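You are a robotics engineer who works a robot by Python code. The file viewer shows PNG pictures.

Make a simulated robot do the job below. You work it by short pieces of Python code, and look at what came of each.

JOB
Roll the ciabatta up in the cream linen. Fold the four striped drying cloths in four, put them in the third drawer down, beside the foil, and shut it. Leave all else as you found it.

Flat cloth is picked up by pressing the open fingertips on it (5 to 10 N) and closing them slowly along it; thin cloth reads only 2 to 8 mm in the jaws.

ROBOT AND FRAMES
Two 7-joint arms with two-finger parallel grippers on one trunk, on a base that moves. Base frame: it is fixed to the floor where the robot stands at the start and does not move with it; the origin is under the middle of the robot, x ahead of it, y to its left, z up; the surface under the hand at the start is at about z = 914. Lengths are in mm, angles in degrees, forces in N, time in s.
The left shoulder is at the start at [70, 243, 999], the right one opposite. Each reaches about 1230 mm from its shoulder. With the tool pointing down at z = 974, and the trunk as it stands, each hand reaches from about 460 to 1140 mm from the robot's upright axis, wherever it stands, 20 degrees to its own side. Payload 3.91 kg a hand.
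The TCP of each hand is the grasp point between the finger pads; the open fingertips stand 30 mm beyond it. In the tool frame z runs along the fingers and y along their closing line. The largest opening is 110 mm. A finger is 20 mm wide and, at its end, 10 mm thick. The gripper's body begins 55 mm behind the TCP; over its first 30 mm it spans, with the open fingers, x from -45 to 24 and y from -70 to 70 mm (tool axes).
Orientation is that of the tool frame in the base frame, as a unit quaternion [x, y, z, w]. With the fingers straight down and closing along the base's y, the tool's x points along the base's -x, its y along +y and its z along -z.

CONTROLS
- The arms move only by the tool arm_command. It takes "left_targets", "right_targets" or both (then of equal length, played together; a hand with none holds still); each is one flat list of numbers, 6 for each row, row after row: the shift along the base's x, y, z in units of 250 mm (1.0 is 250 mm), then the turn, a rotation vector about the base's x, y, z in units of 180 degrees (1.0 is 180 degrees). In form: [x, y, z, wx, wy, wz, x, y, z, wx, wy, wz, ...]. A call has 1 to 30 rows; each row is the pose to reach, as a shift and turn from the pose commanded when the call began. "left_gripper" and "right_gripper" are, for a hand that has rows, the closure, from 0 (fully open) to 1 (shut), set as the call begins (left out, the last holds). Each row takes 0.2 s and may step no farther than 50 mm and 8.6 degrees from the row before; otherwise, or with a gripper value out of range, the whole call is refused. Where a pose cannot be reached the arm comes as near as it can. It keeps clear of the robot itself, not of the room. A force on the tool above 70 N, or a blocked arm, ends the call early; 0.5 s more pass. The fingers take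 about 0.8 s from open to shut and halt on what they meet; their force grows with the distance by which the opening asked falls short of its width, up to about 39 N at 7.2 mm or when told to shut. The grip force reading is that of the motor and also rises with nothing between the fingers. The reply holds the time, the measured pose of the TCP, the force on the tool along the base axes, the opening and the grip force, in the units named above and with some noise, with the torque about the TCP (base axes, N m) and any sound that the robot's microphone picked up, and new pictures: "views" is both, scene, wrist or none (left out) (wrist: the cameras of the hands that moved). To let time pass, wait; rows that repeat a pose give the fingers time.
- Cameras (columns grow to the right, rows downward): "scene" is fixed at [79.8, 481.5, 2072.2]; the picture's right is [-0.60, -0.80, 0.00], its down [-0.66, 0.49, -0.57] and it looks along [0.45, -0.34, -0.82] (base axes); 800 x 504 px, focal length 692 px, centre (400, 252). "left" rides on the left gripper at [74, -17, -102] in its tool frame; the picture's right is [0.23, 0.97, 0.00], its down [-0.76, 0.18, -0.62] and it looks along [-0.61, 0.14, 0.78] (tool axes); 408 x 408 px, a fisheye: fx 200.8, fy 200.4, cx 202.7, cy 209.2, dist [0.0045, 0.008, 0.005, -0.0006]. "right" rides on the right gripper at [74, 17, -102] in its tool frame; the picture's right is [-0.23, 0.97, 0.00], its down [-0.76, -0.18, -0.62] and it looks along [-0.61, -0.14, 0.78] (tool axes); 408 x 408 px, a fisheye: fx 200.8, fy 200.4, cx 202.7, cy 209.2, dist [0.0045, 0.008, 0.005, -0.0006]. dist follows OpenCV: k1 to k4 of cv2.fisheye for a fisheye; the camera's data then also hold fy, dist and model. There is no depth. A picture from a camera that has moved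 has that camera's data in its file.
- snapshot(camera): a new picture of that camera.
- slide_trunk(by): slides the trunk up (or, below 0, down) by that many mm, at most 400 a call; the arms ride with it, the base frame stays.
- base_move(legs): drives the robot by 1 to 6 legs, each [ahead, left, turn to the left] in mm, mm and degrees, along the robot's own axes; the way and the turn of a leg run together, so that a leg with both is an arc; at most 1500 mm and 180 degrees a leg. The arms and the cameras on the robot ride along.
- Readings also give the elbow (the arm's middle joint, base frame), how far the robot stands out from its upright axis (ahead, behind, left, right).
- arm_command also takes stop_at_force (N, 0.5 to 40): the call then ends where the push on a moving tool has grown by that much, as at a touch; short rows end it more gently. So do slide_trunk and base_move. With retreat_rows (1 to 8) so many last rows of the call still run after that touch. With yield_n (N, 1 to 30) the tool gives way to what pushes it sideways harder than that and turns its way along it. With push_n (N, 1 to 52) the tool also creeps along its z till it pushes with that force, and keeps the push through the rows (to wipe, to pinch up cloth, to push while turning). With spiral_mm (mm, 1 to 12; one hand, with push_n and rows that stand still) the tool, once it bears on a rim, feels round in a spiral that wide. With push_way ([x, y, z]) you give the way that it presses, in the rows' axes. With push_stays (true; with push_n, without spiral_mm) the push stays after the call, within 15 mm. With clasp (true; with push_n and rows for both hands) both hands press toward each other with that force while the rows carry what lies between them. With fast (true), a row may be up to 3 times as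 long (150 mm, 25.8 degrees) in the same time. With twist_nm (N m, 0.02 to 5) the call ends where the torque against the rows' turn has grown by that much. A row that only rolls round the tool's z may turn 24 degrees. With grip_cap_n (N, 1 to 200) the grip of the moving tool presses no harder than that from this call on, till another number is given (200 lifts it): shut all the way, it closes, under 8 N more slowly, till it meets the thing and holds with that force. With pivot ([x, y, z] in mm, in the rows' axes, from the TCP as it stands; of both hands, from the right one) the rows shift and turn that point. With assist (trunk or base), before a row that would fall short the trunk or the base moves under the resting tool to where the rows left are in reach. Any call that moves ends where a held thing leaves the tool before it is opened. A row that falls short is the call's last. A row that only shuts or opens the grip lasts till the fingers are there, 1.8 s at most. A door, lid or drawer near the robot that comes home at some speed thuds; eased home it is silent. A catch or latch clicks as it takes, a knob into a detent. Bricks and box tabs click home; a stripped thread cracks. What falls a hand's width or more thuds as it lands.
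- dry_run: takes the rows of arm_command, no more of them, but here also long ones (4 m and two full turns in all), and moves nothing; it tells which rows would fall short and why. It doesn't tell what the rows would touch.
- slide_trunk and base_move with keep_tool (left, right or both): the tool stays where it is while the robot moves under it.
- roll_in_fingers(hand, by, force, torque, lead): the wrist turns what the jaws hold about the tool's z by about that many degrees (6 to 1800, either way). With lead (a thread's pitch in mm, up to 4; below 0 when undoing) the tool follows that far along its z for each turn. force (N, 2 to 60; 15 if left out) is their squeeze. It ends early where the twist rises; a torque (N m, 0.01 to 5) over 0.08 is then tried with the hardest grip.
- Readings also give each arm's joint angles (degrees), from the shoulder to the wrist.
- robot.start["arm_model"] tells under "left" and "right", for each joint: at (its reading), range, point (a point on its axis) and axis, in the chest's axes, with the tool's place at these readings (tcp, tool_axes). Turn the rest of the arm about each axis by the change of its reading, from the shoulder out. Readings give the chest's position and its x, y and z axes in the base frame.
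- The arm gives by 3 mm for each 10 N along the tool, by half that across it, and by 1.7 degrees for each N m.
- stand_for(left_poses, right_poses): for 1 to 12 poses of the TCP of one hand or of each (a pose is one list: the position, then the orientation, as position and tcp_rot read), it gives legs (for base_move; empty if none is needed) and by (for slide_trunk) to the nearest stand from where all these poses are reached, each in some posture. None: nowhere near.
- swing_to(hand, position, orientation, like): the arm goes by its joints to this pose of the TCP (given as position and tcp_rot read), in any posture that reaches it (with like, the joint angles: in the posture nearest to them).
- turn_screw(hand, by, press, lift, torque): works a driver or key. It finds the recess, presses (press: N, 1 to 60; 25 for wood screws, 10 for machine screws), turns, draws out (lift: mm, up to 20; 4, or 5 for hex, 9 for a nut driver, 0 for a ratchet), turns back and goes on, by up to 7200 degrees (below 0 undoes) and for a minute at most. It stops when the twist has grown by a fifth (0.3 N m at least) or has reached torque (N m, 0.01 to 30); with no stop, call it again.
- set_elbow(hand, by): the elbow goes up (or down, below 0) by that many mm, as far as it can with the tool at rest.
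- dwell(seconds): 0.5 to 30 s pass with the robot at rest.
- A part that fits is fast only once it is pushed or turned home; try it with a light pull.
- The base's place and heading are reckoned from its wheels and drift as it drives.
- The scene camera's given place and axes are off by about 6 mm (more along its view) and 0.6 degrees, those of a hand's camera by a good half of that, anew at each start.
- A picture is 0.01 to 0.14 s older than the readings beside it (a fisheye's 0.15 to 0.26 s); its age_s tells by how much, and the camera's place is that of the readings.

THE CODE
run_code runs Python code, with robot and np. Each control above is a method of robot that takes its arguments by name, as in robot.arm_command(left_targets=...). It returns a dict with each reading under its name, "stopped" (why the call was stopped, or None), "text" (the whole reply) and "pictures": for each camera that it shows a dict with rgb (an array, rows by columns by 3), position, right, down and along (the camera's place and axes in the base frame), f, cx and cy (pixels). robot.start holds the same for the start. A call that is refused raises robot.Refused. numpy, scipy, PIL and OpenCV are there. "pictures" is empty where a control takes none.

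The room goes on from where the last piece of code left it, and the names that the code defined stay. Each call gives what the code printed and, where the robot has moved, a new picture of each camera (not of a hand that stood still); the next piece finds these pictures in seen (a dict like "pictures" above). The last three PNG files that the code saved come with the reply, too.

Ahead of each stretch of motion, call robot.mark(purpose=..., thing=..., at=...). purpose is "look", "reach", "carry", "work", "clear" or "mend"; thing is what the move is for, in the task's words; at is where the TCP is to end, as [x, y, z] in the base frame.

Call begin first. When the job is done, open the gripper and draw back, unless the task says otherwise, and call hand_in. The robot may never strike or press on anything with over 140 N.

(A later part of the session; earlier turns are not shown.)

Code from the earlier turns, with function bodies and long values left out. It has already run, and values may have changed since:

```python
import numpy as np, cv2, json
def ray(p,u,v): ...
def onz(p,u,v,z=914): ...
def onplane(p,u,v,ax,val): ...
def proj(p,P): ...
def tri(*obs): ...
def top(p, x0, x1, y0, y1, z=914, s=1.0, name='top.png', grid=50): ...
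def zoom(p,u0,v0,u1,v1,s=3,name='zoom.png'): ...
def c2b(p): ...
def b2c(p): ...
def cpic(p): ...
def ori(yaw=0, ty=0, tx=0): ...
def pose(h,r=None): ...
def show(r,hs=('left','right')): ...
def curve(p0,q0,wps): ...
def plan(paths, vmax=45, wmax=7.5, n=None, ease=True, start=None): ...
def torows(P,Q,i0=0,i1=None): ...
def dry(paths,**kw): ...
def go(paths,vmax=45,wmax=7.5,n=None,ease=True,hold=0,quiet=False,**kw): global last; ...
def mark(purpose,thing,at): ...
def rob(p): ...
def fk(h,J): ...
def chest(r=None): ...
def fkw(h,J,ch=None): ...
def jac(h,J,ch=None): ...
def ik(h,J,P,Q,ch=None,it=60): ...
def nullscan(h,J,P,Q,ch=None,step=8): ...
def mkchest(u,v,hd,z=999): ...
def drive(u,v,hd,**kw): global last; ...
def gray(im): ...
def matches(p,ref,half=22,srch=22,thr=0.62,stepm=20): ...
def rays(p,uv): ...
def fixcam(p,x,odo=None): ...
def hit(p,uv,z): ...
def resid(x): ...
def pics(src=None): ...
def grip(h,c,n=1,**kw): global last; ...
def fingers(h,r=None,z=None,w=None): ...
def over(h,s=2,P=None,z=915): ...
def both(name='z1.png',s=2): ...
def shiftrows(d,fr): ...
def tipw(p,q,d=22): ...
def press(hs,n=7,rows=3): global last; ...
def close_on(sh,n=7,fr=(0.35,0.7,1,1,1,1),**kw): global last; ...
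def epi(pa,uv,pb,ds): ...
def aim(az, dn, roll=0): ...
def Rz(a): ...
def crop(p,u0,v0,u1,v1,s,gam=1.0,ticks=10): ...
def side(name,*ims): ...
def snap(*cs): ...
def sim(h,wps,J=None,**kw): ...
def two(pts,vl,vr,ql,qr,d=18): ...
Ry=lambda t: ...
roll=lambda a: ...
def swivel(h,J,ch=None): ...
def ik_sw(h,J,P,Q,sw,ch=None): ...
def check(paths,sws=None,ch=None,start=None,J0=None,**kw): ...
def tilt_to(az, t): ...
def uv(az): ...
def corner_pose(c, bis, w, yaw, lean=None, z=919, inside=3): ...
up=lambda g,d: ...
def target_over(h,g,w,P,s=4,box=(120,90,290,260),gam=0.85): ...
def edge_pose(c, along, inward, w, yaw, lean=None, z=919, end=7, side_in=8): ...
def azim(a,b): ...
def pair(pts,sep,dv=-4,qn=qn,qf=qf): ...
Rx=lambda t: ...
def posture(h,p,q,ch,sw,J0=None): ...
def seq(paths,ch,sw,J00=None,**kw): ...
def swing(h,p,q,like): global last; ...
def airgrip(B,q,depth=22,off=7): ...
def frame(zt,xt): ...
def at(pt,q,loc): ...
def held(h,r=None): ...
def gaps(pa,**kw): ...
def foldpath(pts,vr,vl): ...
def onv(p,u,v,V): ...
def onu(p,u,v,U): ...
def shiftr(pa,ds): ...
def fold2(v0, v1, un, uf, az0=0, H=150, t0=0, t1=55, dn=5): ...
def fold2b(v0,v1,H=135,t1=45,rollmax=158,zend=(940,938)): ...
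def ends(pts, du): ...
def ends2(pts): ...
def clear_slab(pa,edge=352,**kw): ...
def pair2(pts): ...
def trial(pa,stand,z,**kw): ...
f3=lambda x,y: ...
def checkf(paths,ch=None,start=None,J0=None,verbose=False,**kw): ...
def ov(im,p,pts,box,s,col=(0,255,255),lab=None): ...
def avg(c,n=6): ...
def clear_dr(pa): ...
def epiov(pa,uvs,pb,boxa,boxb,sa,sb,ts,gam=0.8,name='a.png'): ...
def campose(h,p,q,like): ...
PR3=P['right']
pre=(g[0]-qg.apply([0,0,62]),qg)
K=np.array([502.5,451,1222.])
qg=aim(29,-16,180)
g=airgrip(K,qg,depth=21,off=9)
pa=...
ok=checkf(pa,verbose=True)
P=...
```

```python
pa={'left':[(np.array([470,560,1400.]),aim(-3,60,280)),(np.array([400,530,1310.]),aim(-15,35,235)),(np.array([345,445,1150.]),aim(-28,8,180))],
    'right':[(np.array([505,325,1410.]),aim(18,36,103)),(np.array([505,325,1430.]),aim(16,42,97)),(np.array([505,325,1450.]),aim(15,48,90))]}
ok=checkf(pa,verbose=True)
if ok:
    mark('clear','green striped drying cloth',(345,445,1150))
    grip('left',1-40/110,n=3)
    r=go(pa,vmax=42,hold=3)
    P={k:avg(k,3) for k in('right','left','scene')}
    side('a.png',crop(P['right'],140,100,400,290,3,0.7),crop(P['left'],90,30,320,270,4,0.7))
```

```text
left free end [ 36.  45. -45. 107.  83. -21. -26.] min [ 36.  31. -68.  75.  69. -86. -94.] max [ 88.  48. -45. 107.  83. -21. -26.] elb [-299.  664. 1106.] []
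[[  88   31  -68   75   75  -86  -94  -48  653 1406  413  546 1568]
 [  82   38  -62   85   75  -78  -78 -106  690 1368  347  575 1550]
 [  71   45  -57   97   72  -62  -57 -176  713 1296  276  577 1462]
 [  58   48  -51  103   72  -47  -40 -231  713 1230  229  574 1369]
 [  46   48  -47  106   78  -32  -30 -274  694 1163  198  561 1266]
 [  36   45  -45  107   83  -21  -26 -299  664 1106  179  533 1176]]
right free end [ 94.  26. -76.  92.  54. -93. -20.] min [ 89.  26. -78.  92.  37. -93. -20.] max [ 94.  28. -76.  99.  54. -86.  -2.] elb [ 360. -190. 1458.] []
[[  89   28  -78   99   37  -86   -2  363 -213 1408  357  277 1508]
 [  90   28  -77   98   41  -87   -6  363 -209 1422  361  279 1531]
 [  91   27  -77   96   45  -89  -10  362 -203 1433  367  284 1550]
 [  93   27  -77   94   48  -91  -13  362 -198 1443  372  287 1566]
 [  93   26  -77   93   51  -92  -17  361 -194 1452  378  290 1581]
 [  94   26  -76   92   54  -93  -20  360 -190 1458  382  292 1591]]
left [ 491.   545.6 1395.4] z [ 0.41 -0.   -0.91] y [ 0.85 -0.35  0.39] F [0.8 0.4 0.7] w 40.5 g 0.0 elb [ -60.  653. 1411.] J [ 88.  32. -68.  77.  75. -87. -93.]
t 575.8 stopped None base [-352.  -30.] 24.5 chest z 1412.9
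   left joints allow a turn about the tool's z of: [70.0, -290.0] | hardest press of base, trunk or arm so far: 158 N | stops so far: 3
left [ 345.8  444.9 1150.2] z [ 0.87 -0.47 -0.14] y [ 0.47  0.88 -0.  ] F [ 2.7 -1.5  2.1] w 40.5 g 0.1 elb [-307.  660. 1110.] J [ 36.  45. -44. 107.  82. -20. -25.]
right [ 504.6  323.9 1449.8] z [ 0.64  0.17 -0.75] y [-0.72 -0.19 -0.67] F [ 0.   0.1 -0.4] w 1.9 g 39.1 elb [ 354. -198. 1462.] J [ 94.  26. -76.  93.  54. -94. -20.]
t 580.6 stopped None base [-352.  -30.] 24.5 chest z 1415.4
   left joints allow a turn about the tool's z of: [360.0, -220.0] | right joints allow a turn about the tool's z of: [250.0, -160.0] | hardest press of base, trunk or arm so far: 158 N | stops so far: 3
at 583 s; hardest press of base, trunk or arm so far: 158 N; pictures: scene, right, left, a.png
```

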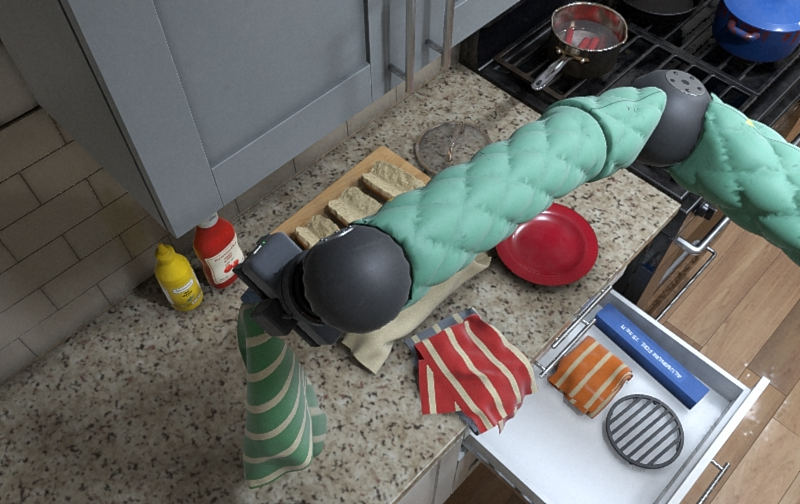

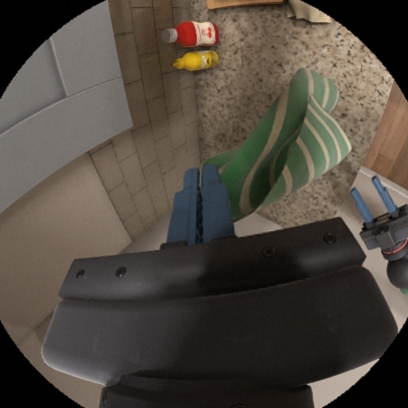

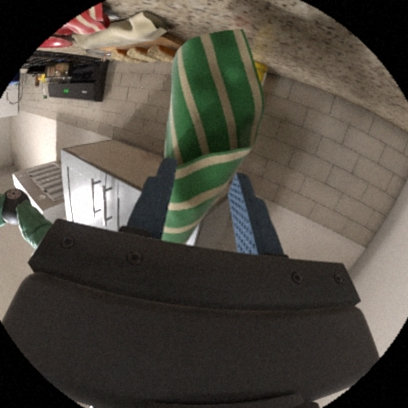

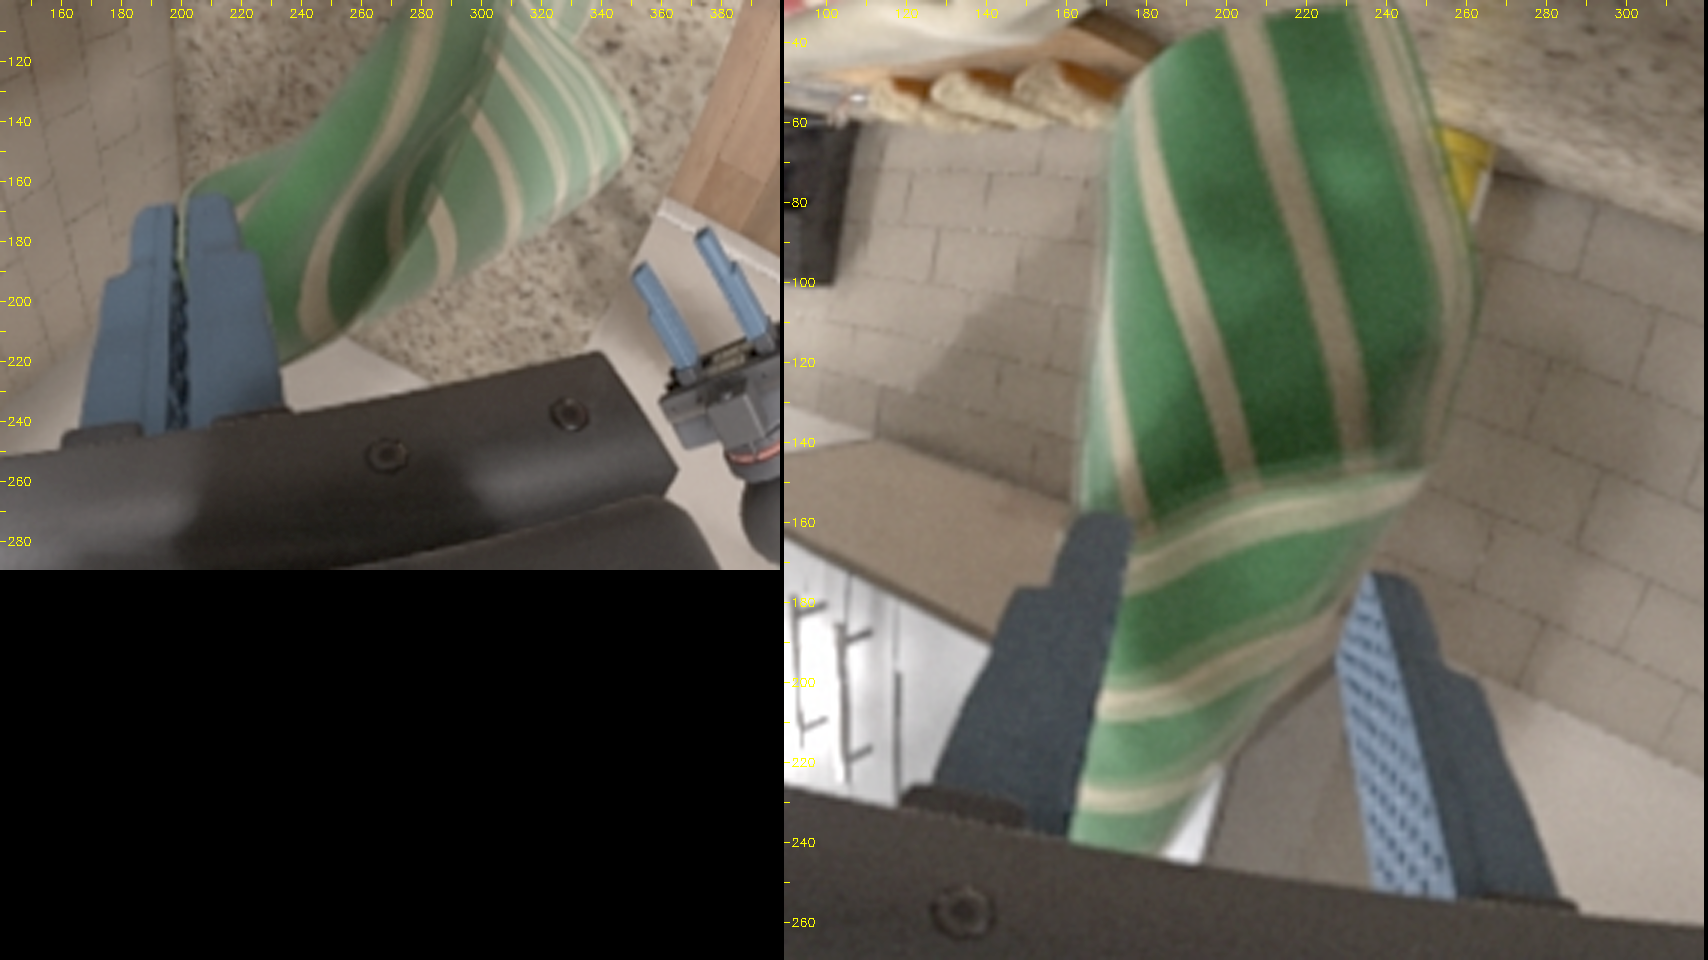

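```python
epiov(P['left'],[(249.5,146.5),(180,161),(243,29),(215,153)],P['scene'],(150,15,280,250),(225,300,345,504),4,4.6,np.arange(180,380,20),gam=0.7)
epiov(P['left'],[(249.5,146.5),(180,161),(243,29),(215,153)],P['right'],(150,15,280,250),(200,55,370,230),4,5,np.arange(180,380,20),gam=0.7,name='b.png')
print(held('right'))
```

```text
(249.5, 146.5) [(180, [422, 449, 1121]), (220, [460, 442, 1127]), (260, [499, 435, 1133]), (300, [538, 427, 1139]), (340, [577, 420, 1145])]
(180, 161) [(180, [397, 399, 1149]), (220, [430, 381, 1161]), (260, [463, 362, 1173]), (300, [496, 343, 1185]), (340, [530, 325, 1197])]
(243, 29) [(180, [402, 423, 1025]), (220, [436, 410, 1010]), (260, [471, 396, 995]), (300, [505, 383, 979]), (340, [540, 370, 964])]
(215, 153) [(180, [412, 424, 1135]), (220, [448, 410, 1145]), (260, [485, 397, 1154]), (300, [522, 384, 1163]), (340, [558, 371, 1172])]
(249.5, 146.5) [(180, [422, 449, 1121]), (220, [460, 442, 1127]), (260, [499, 435, 1133]), (300, [538, 427, 1139]), (340, [577, 420, 1145])]
(180, 161) [(180, [397, 399, 1149]), (220, [430, 381, 1161]), (260, [463, 362, 1173]), (300, [496, 343, 1185]), (340, [530, 325, 1197])]
(243, 29) [(180, [402, 423, 1025]), (220, [436, 410, 1010]), (260, [471, 396, 995]), (300, [505, 383, 979]), (340, [540, 370, 964])]
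(215, 153) [(180, [412, 424, 1135]), (220, [448, 410, 1145]), (260, [485, 397, 1154]), (300, [522, 384, 1163]), (340, [558, 371, 1172])]
[ 506.7152367   331.72701008 1445.31077116]
at 583 s; hardest press of base, trunk or arm so far: 158 N; pictures: a.png, b.png
```

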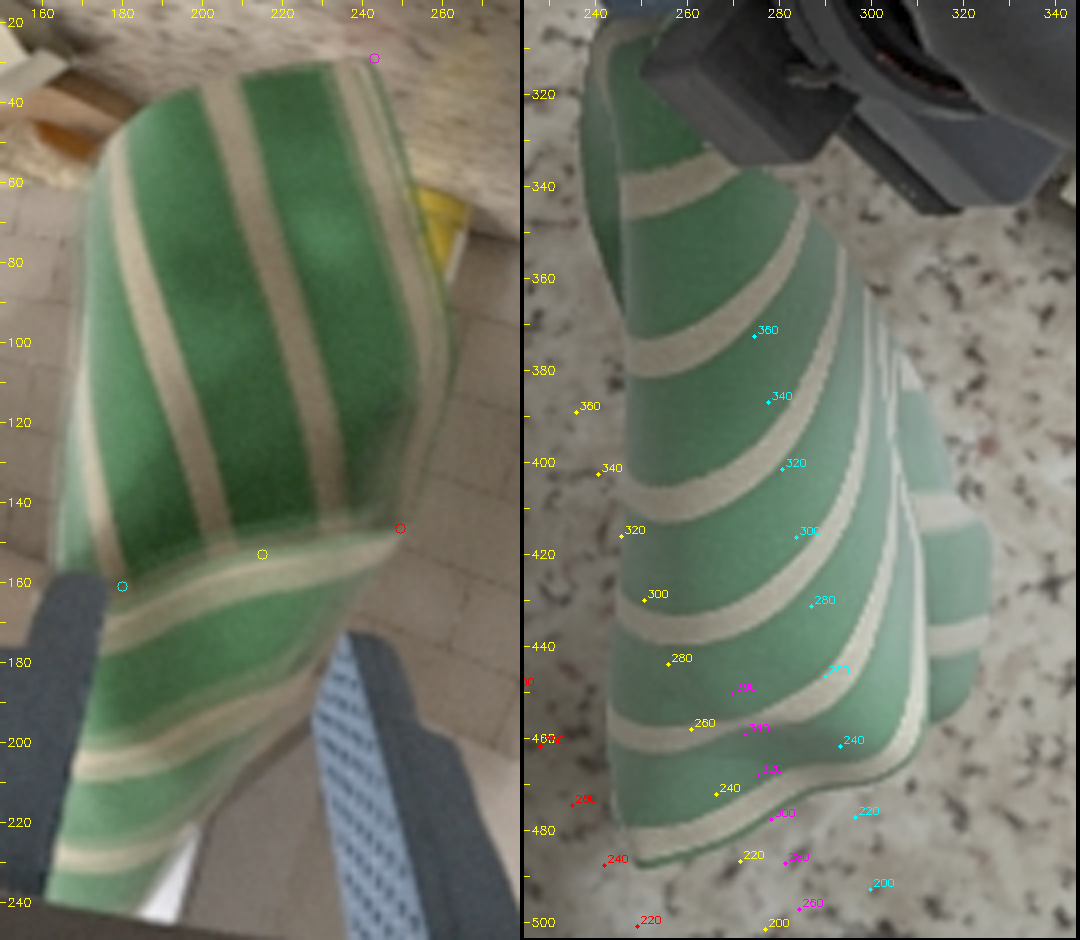

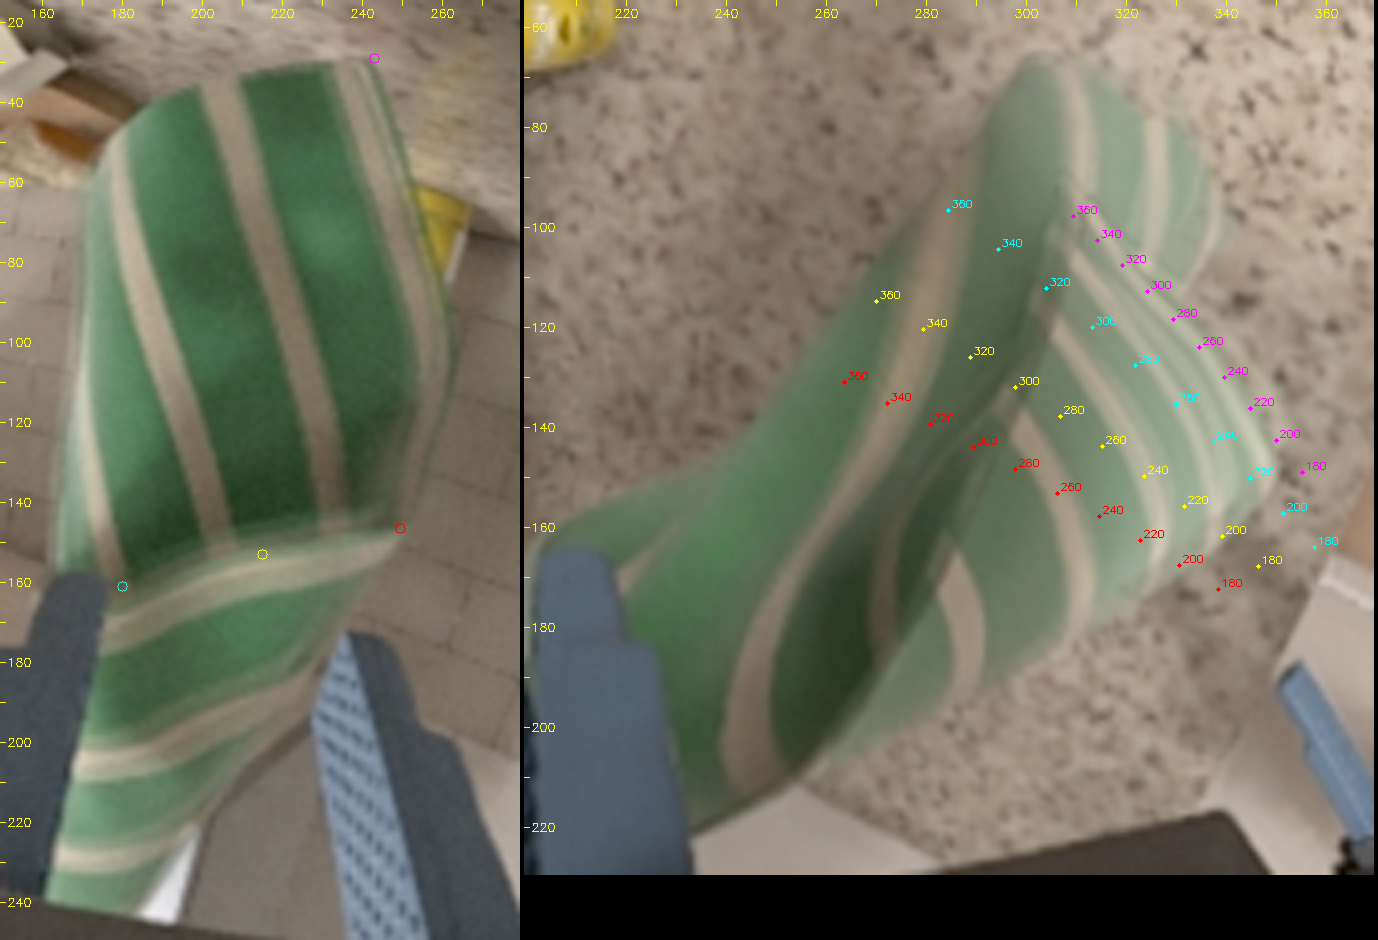

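```python
P={k:avg(k,2) for k in('right','left','scene')}
side('a.png',crop(P['left'],140,15,290,250,4,0.7),crop(P['scene'],225,300,345,504,4.6,0.7),crop(P['right'],200,55,370,230,4,0.7))
```

```text
at 583 s; hardest press of base, trunk or arm so far: 158 N; pictures: a.png
```

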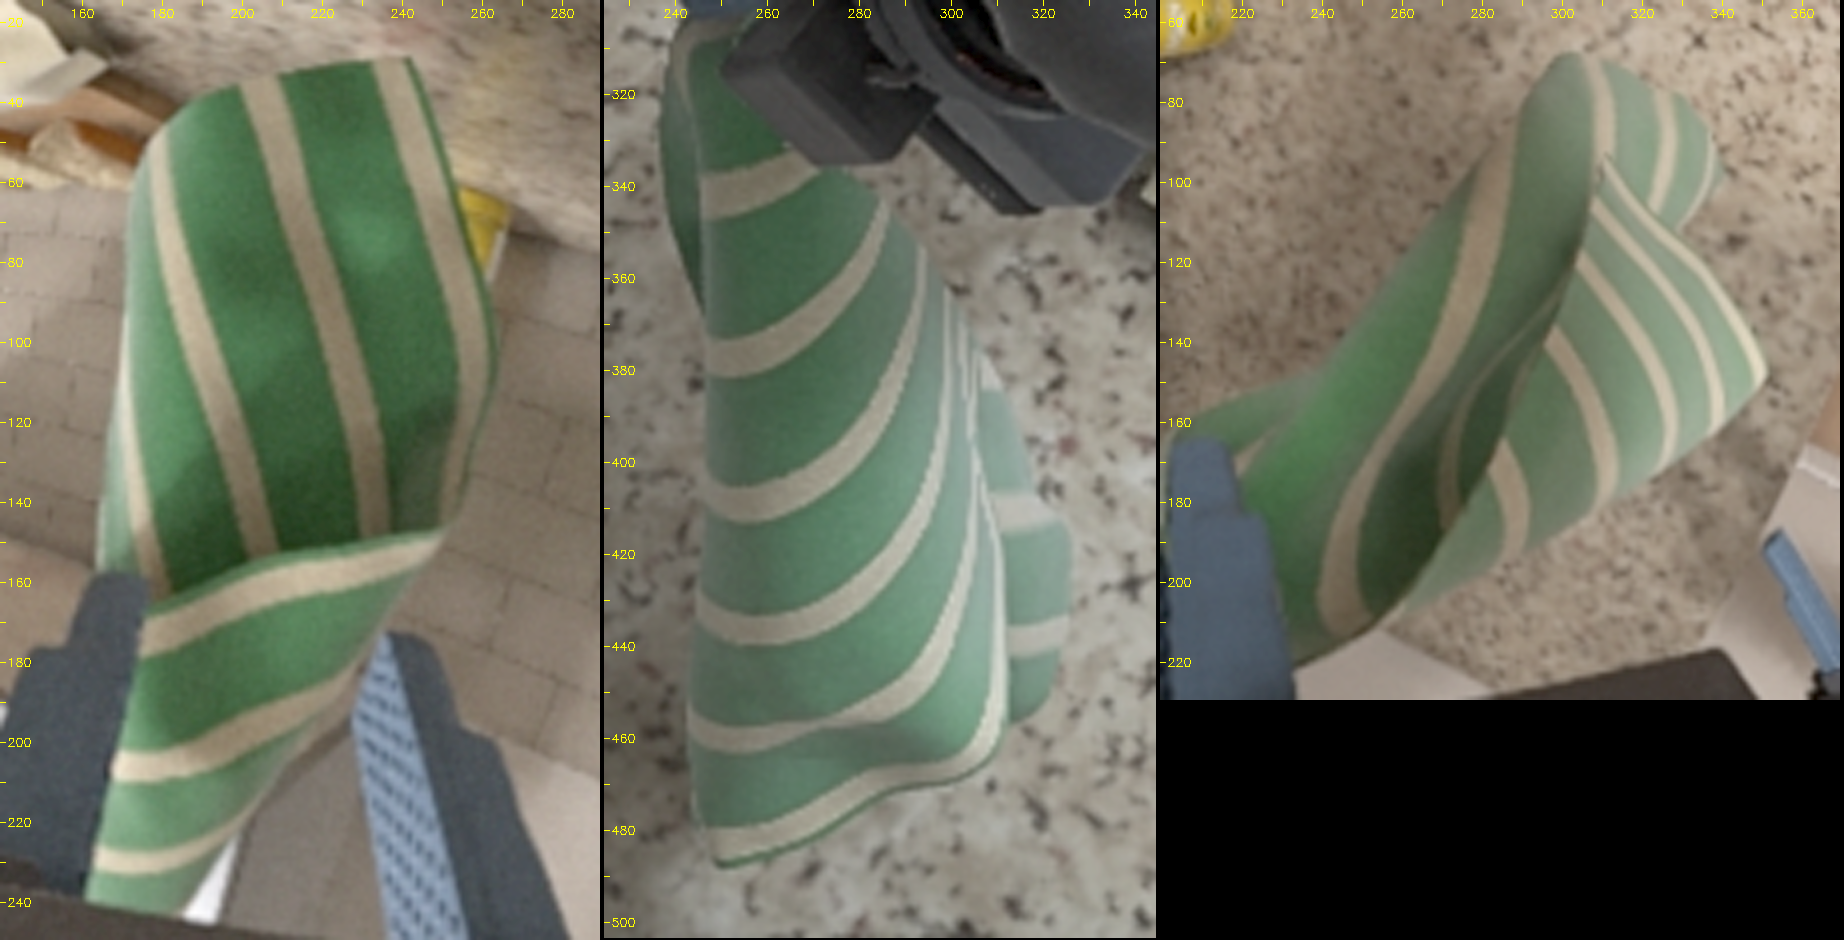

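```python
S_,L_,R_=P['scene'],P['left'],P['right']
hk=held('right')
for obs in [((S_,249,488),(L_,250,146)),((S_,249,488),(R_,351,148)),((L_,250,146),(R_,351,148)),((S_,308,465),(R_,351,148)),((L_,176,163),(R_,351,148)),((S_,308,465),(L_,170,167)),((L_,242,29),(R_,340,98))]:
    X,e=tri(*obs); print([o[1:] for o in obs],X,e,'dist',round(np.linalg.norm(X-hk)))
pl,ql=pose('left'); print('left tips in scene',proj(S_,pl+ql.apply([0,25,30])),proj(S_,pl+ql.apply([0,-25,30])),'in right',proj(R_,pl+ql.apply([0,25,30])),proj(R_,pl+ql.apply([0,-25,30])))
epiov(S_,[(249,488),(308,465),(280,472),(244,458)],R_,(225,300,345,504),(200,55,390,230),4.6,5,np.arange(860,1100,20),gam=0.7)
```

```text
[(249, 488), (250, 146)] [ 474.5  435.7 1128.7] [3.9, 3.9] dist 335
[(249, 488), (351, 148)] [ 444.4  408.9 1133.3] [35.3, 35.3] dist 327
[(250, 146), (351, 148)] [ 421.1  422.2 1110.7] [29.0, 29.0] dist 357
[(308, 465), (351, 148)] [ 423.6  362.1 1185.7] [0.7, 0.7] dist 274
[(176, 163), (351, 148)] [ 423.   375.5 1161.4] [4.2, 4.2] dist 299
[(308, 465), (170, 167)] [ 430.3  364.3 1172.7] [4.0, 4.0] dist 285
[(242, 29), (340, 98)] [490.4 357.6 975.5] [28.4, 28.4] dist 471
left tips in scene [277.20494704 548.06680295] [316.12544371 536.14513992] in right [352.11440135 188.32315956] [372.22319016 176.80820069]
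(249, 488) [(860, [428, 438, 1263]), (900, [441, 436, 1225]), (940, [454, 434, 1187]), (980, [467, 433, 1149]), (1020, [480, 431, 1112]), (1060, [493, 430, 1074])]
(308, 465) [(860, [401, 372, 1260]), (900, [413, 367, 1222]), (940, [425, 362, 1184]), (980, [437, 358, 1146]), (1020, [448, 353, 1108]), (1060, [460, 348, 1070])]
(280, 472) [(860, [417, 400, 1262]), (900, [430, 397, 1224]), (940, [442, 394, 1186]), (980, [455, 390, 1148]), (1020, [467, 387, 1110]), (1060, [480, 384, 1073])]
(244, 458) [(860, [455, 421, 1274]), (900, [470, 419, 1236]), (940, [484, 416, 1199]), (980, [498, 414, 1162]), (1020, [512, 412, 1125]), (1060, [527, 409, 1087])]
at 583 s; hardest press of base, trunk or arm so far: 158 N; pictures: a.png
```

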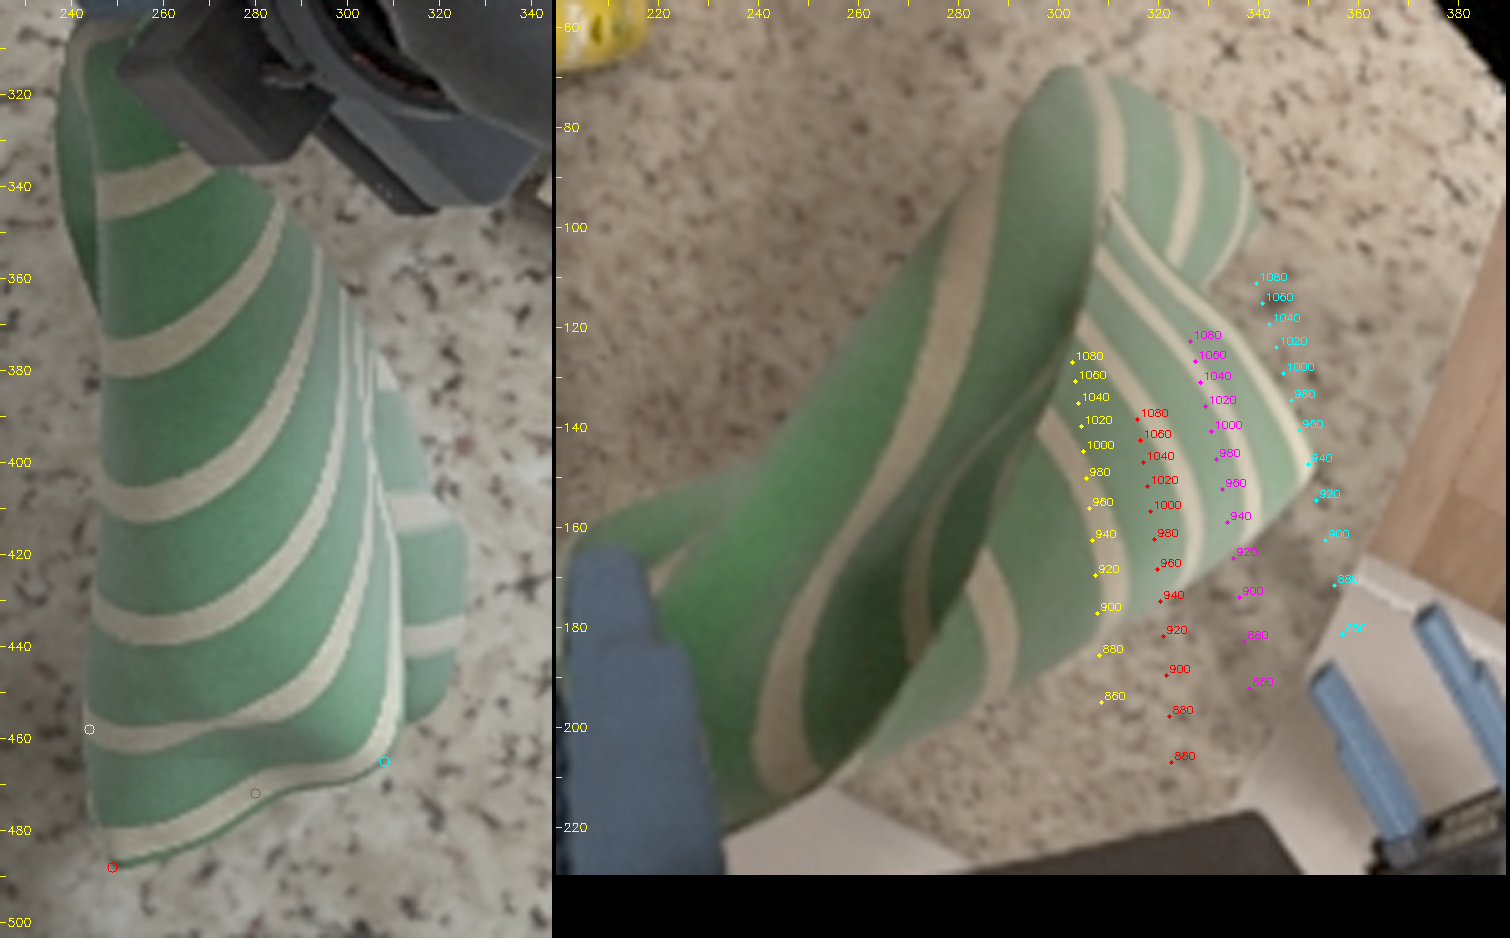

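```python
o,d=ray(R_,351,148)
for t in range(280,460,15):
    X=o+t*d; print(t,X.round(),round(np.linalg.norm(X-hk)),proj(S_,X).round(),proj(L_,X).round())
for px in [(338,163),(326,172),(310,182),(288,194),(262,207),(335,118),(311,95),(340,98),(303,67)]:
    o,d=ray(R_,*px); print(px,[(np.round(o+t*d).astype(int).tolist(),round(np.linalg.norm(o+t*d-hk)),proj(S_,o+t*d).round().tolist()) for t in (250,330,410,490)])
print(R_['position'])
```

```text
280 [ 428.  334. 1255.] 206 [318. 429.] [140. 216.]
295 [ 427.  340. 1241.] 220 [316. 437.] [143. 209.]
310 [ 426.  345. 1227.] 233 [314. 444.] [147. 202.]
325 [ 425.  351. 1213.] 247 [312. 451.] [151. 194.]
340 [ 424.  356. 1199.] 261 [311. 458.] [155. 186.]
355 [ 423.  362. 1185.] 275 [309. 465.] [159. 177.]
370 [ 422.  367. 1171.] 289 [307. 472.] [165. 167.]
385 [ 421.  373. 1158.] 303 [306. 479.] [170. 157.]
400 [ 420.  378. 1144.] 317 [304. 485.] [176. 146.]
415 [ 419.  384. 1130.] 332 [303. 492.] [183. 135.]
430 [ 419.  389. 1116.] 346 [301. 498.] [190. 122.]
445 [ 418.  395. 1102.] 360 [300. 504.] [198. 109.]
(338, 163) [([437, 344, 1292], 169, [303.0, 418.0]), ([434, 380, 1220], 241, [289.0, 460.0]), ([432, 416, 1149], 317, [276.0, 498.0]), ([430, 452, 1077], 395, [264.0, 532.0])]
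(326, 172) [([446, 358, 1299], 160, [288.0, 419.0]), ([446, 398, 1230], 233, [270.0, 462.0]), ([447, 439, 1161], 310, [253.0, 500.0]), ([447, 479, 1092], 387, [238.0, 535.0])]
(310, 182) [([459, 374, 1310], 150, [269.0, 417.0]), ([463, 420, 1244], 224, [246.0, 460.0]), ([468, 465, 1179], 301, [224.0, 499.0]), ([472, 511, 1113], 379, [204.0, 535.0])]
(288, 194) [([477, 393, 1327], 137, [244.0, 412.0]), ([487, 445, 1266], 212, [213.0, 455.0]), ([497, 496, 1206], 290, [184.0, 494.0]), ([507, 548, 1146], 369, [158.0, 530.0])]
(262, 207) [([498, 411, 1349], 125, [215.0, 403.0]), ([515, 469, 1296], 203, [175.0, 444.0]), ([532, 526, 1243], 281, [138.0, 482.0]), ([549, 584, 1190], 361, [103.0, 518.0])]
(335, 118) [([458, 300, 1275], 180, [321.0, 388.0]), ([463, 322, 1198], 251, [311.0, 420.0]), ([467, 344, 1121], 326, [303.0, 448.0]), ([472, 366, 1045], 404, [295.0, 473.0])]
(311, 95) [([492, 284, 1275], 177, [313.0, 361.0]), ([507, 301, 1198], 249, [302.0, 387.0]), ([522, 318, 1122], 324, [292.0, 409.0]), ([537, 335, 1045], 401, [284.0, 428.0])]
(340, 98) [([460, 277, 1270], 190, [335.0, 376.0]), ([464, 292, 1191], 261, [328.0, 405.0]), ([469, 306, 1113], 336, [323.0, 431.0]), ([474, 321, 1034], 413, [318.0, 453.0])]
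(303, 67) [([507, 255, 1274], 188, [323.0, 339.0]), ([527, 262, 1197], 259, [314.0, 359.0]), ([547, 270, 1120], 334, [307.0, 376.0]), ([567, 277, 1043], 411, [301.0, 391.0])]
[ 444.3550546   231.75536525 1514.99978196]
at 583 s; hardest press of base, trunk or arm so far: 158 N; pictures: none, as the robot has not moved
```

```python
for nm in ['lay','back']:
    print(nm, globals()[nm] if len(str(globals()[nm]))<1500 else type(globals()[nm]))
print('ori(90):',ori(90).as_matrix().round(2), 'ori(-45)',ori(-45).as_matrix().round(2))
```

```text
lay [(342, 1125, -18, -45), (420, 1092, -5, -52), (490, 1052, 5, -60), (555, 1000, 10, -65)]
back [(535, 1012, 2, -60), (470, 1012, -16, -52), (410, 992, -33, -42), (368, 962, -46, -34), (341, 941, -52, -30)]
ori(90): [[-0. -1.  0.]
 [-1.  0.  0.]
 [-0.  0. -1.]] ori(-45) [[-0.71  0.71  0.  ]
 [ 0.71  0.71  0.  ]
 [ 0.    0.   -1.  ]]
at 583 s; hardest press of base, trunk or arm so far: 158 N; pictures: none, as the robot has not moved
```

```python
pa={'right':[(np.array([520,325,1455.]),aim(22,45,45)),(np.array([535,330,1460.]),aim(28,42,0))]}
if checkf(pa):
    mark('work','green striped drying cloth',(535,330,1460))
    r=go(pa,vmax=30,hold=4)
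    robot.dwell(seconds=1.5)
    P={k:avg(k,1) for k in('right','left','scene')}
    side('a.png',crop(P['left'],120,15,290,250,4,0.7),crop(P['scene'],200,280,345,504,4.2,0.7),crop(P['right'],110,60,330,270,3,0.7))
```

```text
right free end [ 103.   29.  -90.   91.   60.  -72. -116.] min [  94.   26.  -90.   91.   53.  -93. -116.] max [103.  29. -76.  92.  60. -72. -20.] elb [ 348. -230. 1529.] []
right [ 535.6  330.1 1460.2] z [ 0.65  0.35 -0.67] y [ 0.47 -0.88  0.  ] F [-0.2 -0.1 -0.4] w 1.9 g 39.2 elb [ 343. -238. 1533.] J [ 104.   30.  -90.   92.   60.  -73. -116.]
t 586.9 stopped None base [-352.  -30.] 24.5 chest z 1415.6
   right joints allow a turn about the tool's z of: [350.0, -60.0] | hardest press of base, trunk or arm so far: 158 N | stops so far: 3
at 589 s; hardest press of base, trunk or arm so far: 158 N; pictures: scene, right, a.png
```

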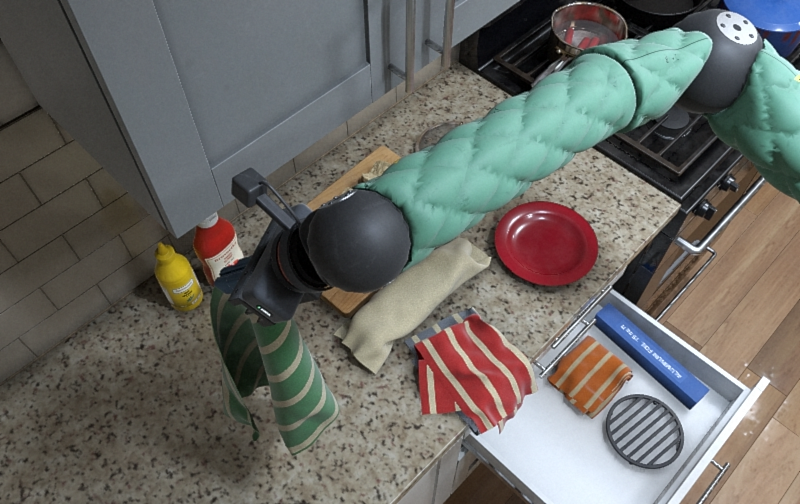

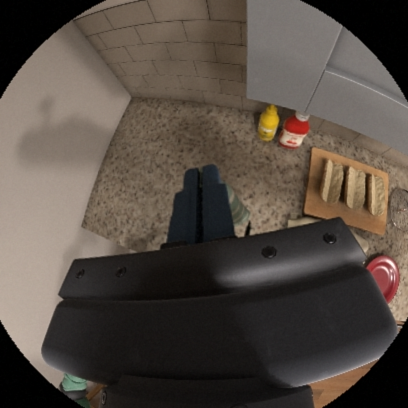

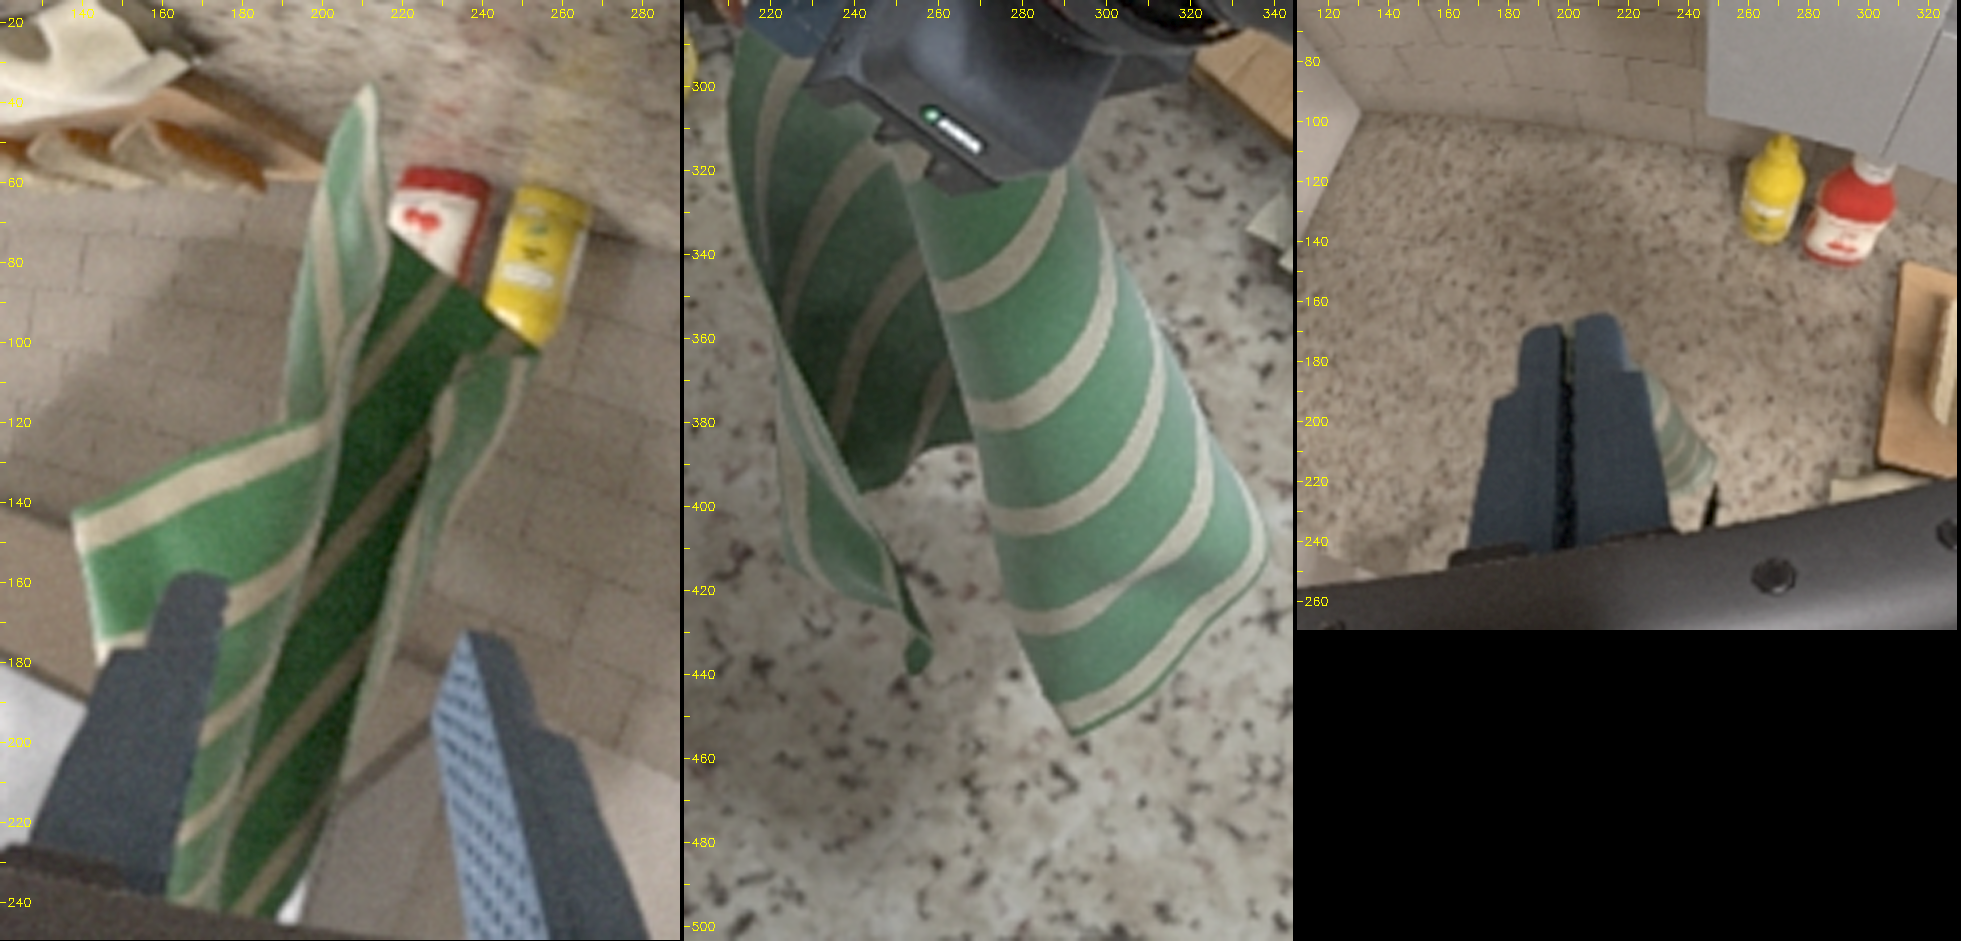

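```python
P={k:avg(k,3) for k in('right','left','scene')}
S_,L_,R_=P['scene'],P['left'],P['right']; hk=held('right'); print(hk.round())
for obs in [((S_,292,455),(L_,201,120)),((S_,338,412),(L_,137,142)),((S_,255,440),(L_,211,35)),((S_,250,425),(L_,235,103)),((S_,225,415),(L_,255,102)),((S_,255,440),(L_,235,103))]:
    X,e=tri(*obs); print([o[1:] for o in obs],X,e,'dist',round(np.linalg.norm(X-hk)))
epiov(L_,[(201,120),(137,142),(211,35),(235,103),(255,102)],S_,(120,15,290,250),(200,280,365,504),4.5,4.7,np.arange(200,460,20),gam=0.65)
```

```text
[ 535.  330. 1451.]
[(292, 455), (201, 120)] [ 474.4  365.7 1116.5] [5.4, 5.4] dist 342
[(338, 412), (137, 142)] [ 458.3  285.1 1166.3] [2.1, 2.1] dist 298
[(255, 440), (211, 35)] [559.8 345.5 982.6] [31.9, 31.9] dist 469
[(250, 425), (235, 103)] [ 562.9  375.8 1082.3] [3.4, 3.4] dist 373
[(225, 415), (255, 102)] [ 607.7  394.  1068.9] [5.5, 5.5] dist 394
[(255, 440), (235, 103)] [ 539.2  384.1 1083.2] [2.8, 2.8] dist 372
(201, 120) [(200, [426, 395, 1112]), (240, [461, 378, 1115]), (280, [497, 361, 1119]), (320, [533, 343, 1122]), (360, [569, 326, 1126]), (400, [605, 309, 1129]), (440, [641, 291, 1133])]
(137, 142) [(200, [389, 351, 1143]), (240, [418, 325, 1152]), (280, [447, 299, 1162]), (320, [475, 272, 1172]), (360, [504, 246, 1181]), (400, [532, 220, 1191]), (440, [561, 194, 1201])]
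(211, 35) [(200, [412, 391, 1030]), (240, [445, 373, 1017]), (280, [478, 354, 1004]), (320, [512, 336, 991]), (360, [545, 318, 978]), (400, [578, 300, 965]), (440, [611, 281, 952])]
(235, 103) [(200, [436, 420, 1087]), (240, [474, 408, 1086]), (280, [512, 396, 1084]), (320, [550, 383, 1083]), (360, [588, 371, 1082]), (400, [626, 359, 1080]), (440, [664, 346, 1079])]
(255, 102) [(200, [441, 438, 1081]), (240, [480, 429, 1078]), (280, [519, 420, 1075]), (320, [557, 411, 1073]), (360, [596, 402, 1070]), (400, [635, 393, 1067]), (440, [674, 384, 1064])]
at 589 s; hardest press of base, trunk or arm so far: 158 N; pictures: a.png
```

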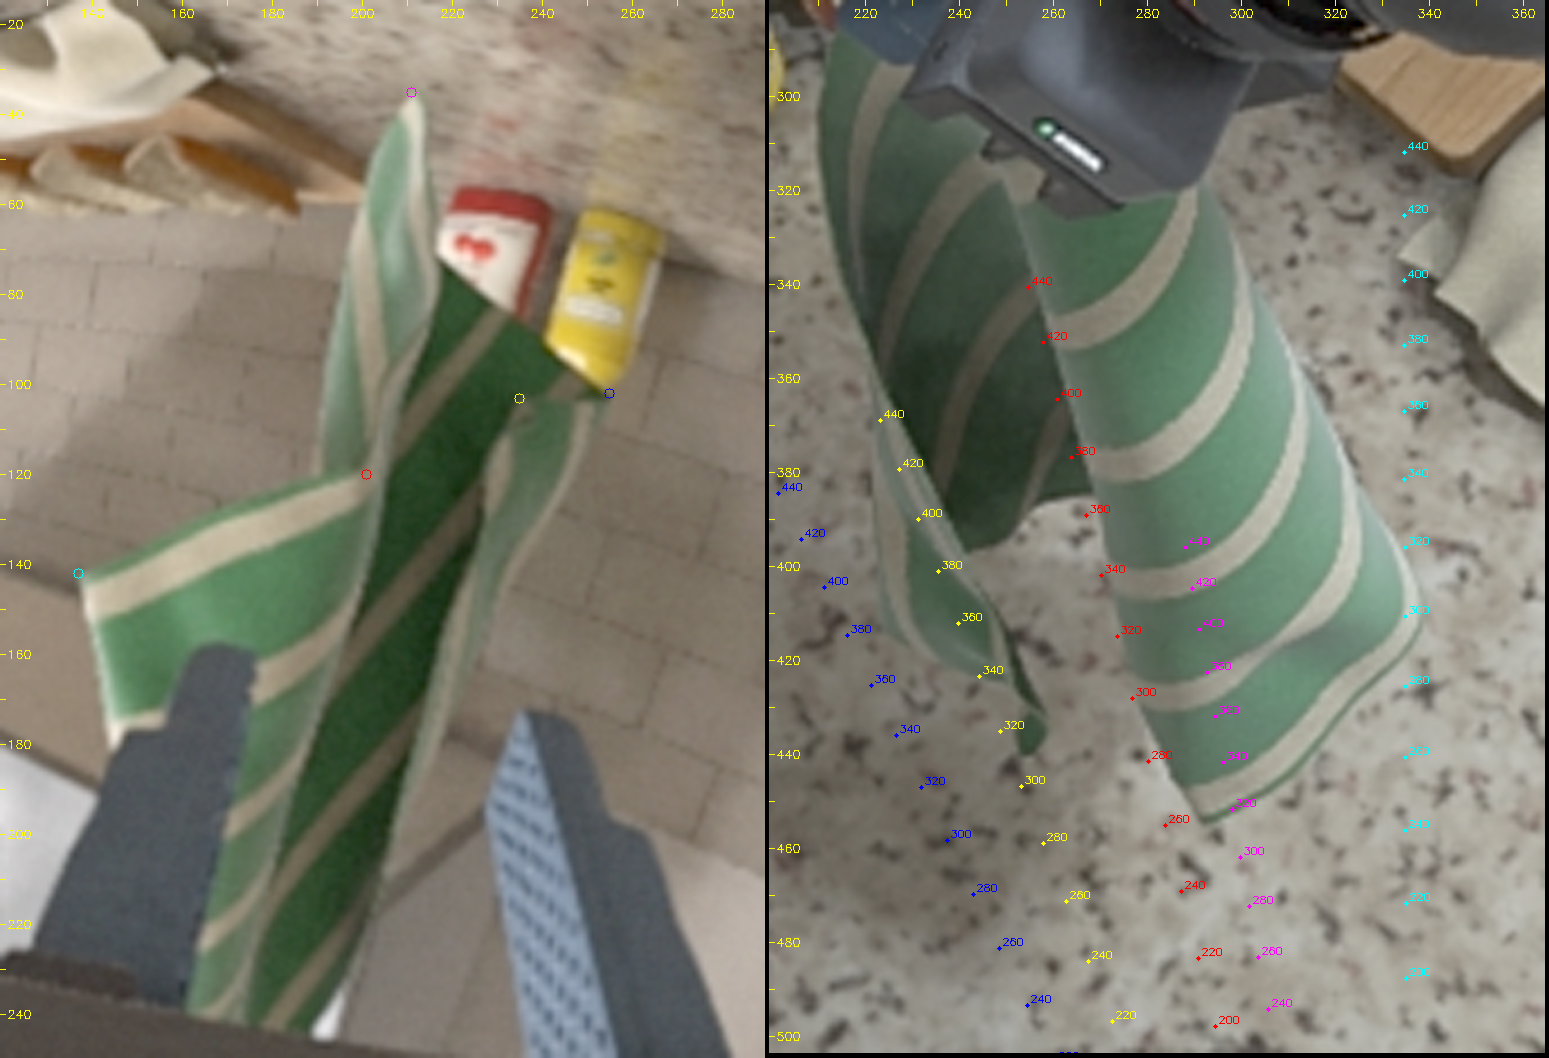

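```python
pa={'right':[(np.array([535,325,1465.]),aim(28,60,50)),(np.array([535,318,1470.]),aim(30,74,115)),(np.array([535,315,1470.]),aim(32,78,180))]}
if checkf(pa):
    mark('work','green striped drying cloth',(535,315,1470))
    r=go(pa,vmax=30,hold=4)
    robot.dwell(seconds=1.5)
    P={k:avg(k,2) for k in('right','left','scene')}
    side('a.png',crop(P['left'],100,15,300,250,4,0.7),crop(P['scene'],180,280,345,504,4.2,0.7),crop(P['right'],110,20,330,270,3,0.7))
```

```text
right free end [  97.   21.  -73.   72.   82. -101.   42.] min [  97.   21.  -90.   72.   60. -101. -117.] max [103.  29. -73.  91.  82. -72.  42.] elb [ 352. -152. 1486.] []
right [ 535.1  314.7 1470. ] z [ 0.17  0.11 -0.98] y [-0.53  0.85  0.  ] F [ 0.5  0.  -0.3] w 1.9 g 39.0 elb [ 348. -163. 1491.] J [  97.   22.  -73.   74.   82. -102.   43.]
t 594.7 stopped None base [-352.  -30.] 24.5 chest z 1415.3
   right joints allow a turn about the tool's z of: [130.0, -210.0] | hardest press of base, trunk or arm so far: 158 N | stops so far: 3
at 597 s; hardest press of base, trunk or arm so far: 158 N; pictures: scene, right
```

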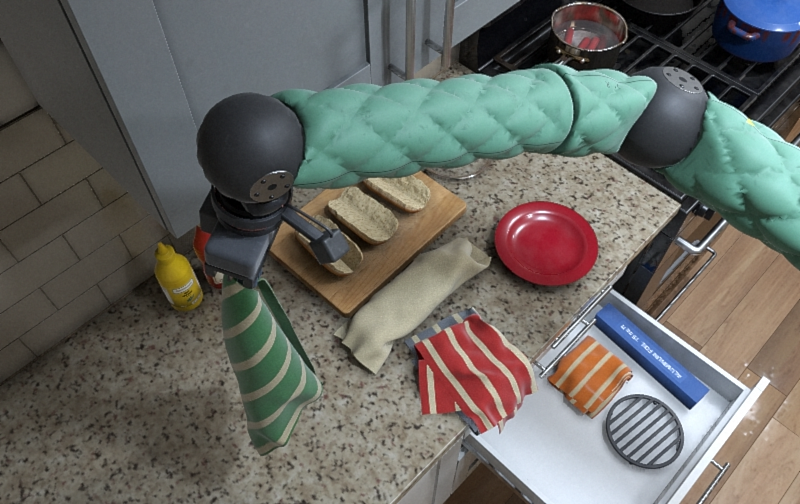

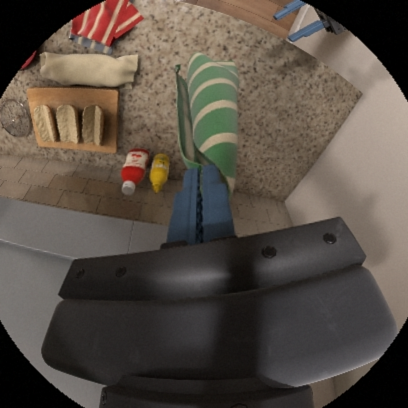

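```python
P={k:avg(k,2) for k in('right','left','scene')}
side('b.png',crop(P['left'],120,15,290,250,4,0.7),crop(P['scene'],205,265,345,470,4.5,0.7),crop(P['right'],150,40,270,220,5,0.7))
```

```text
at 597 s; hardest press of base, trunk or arm so far: 158 N; pictures: b.png
```

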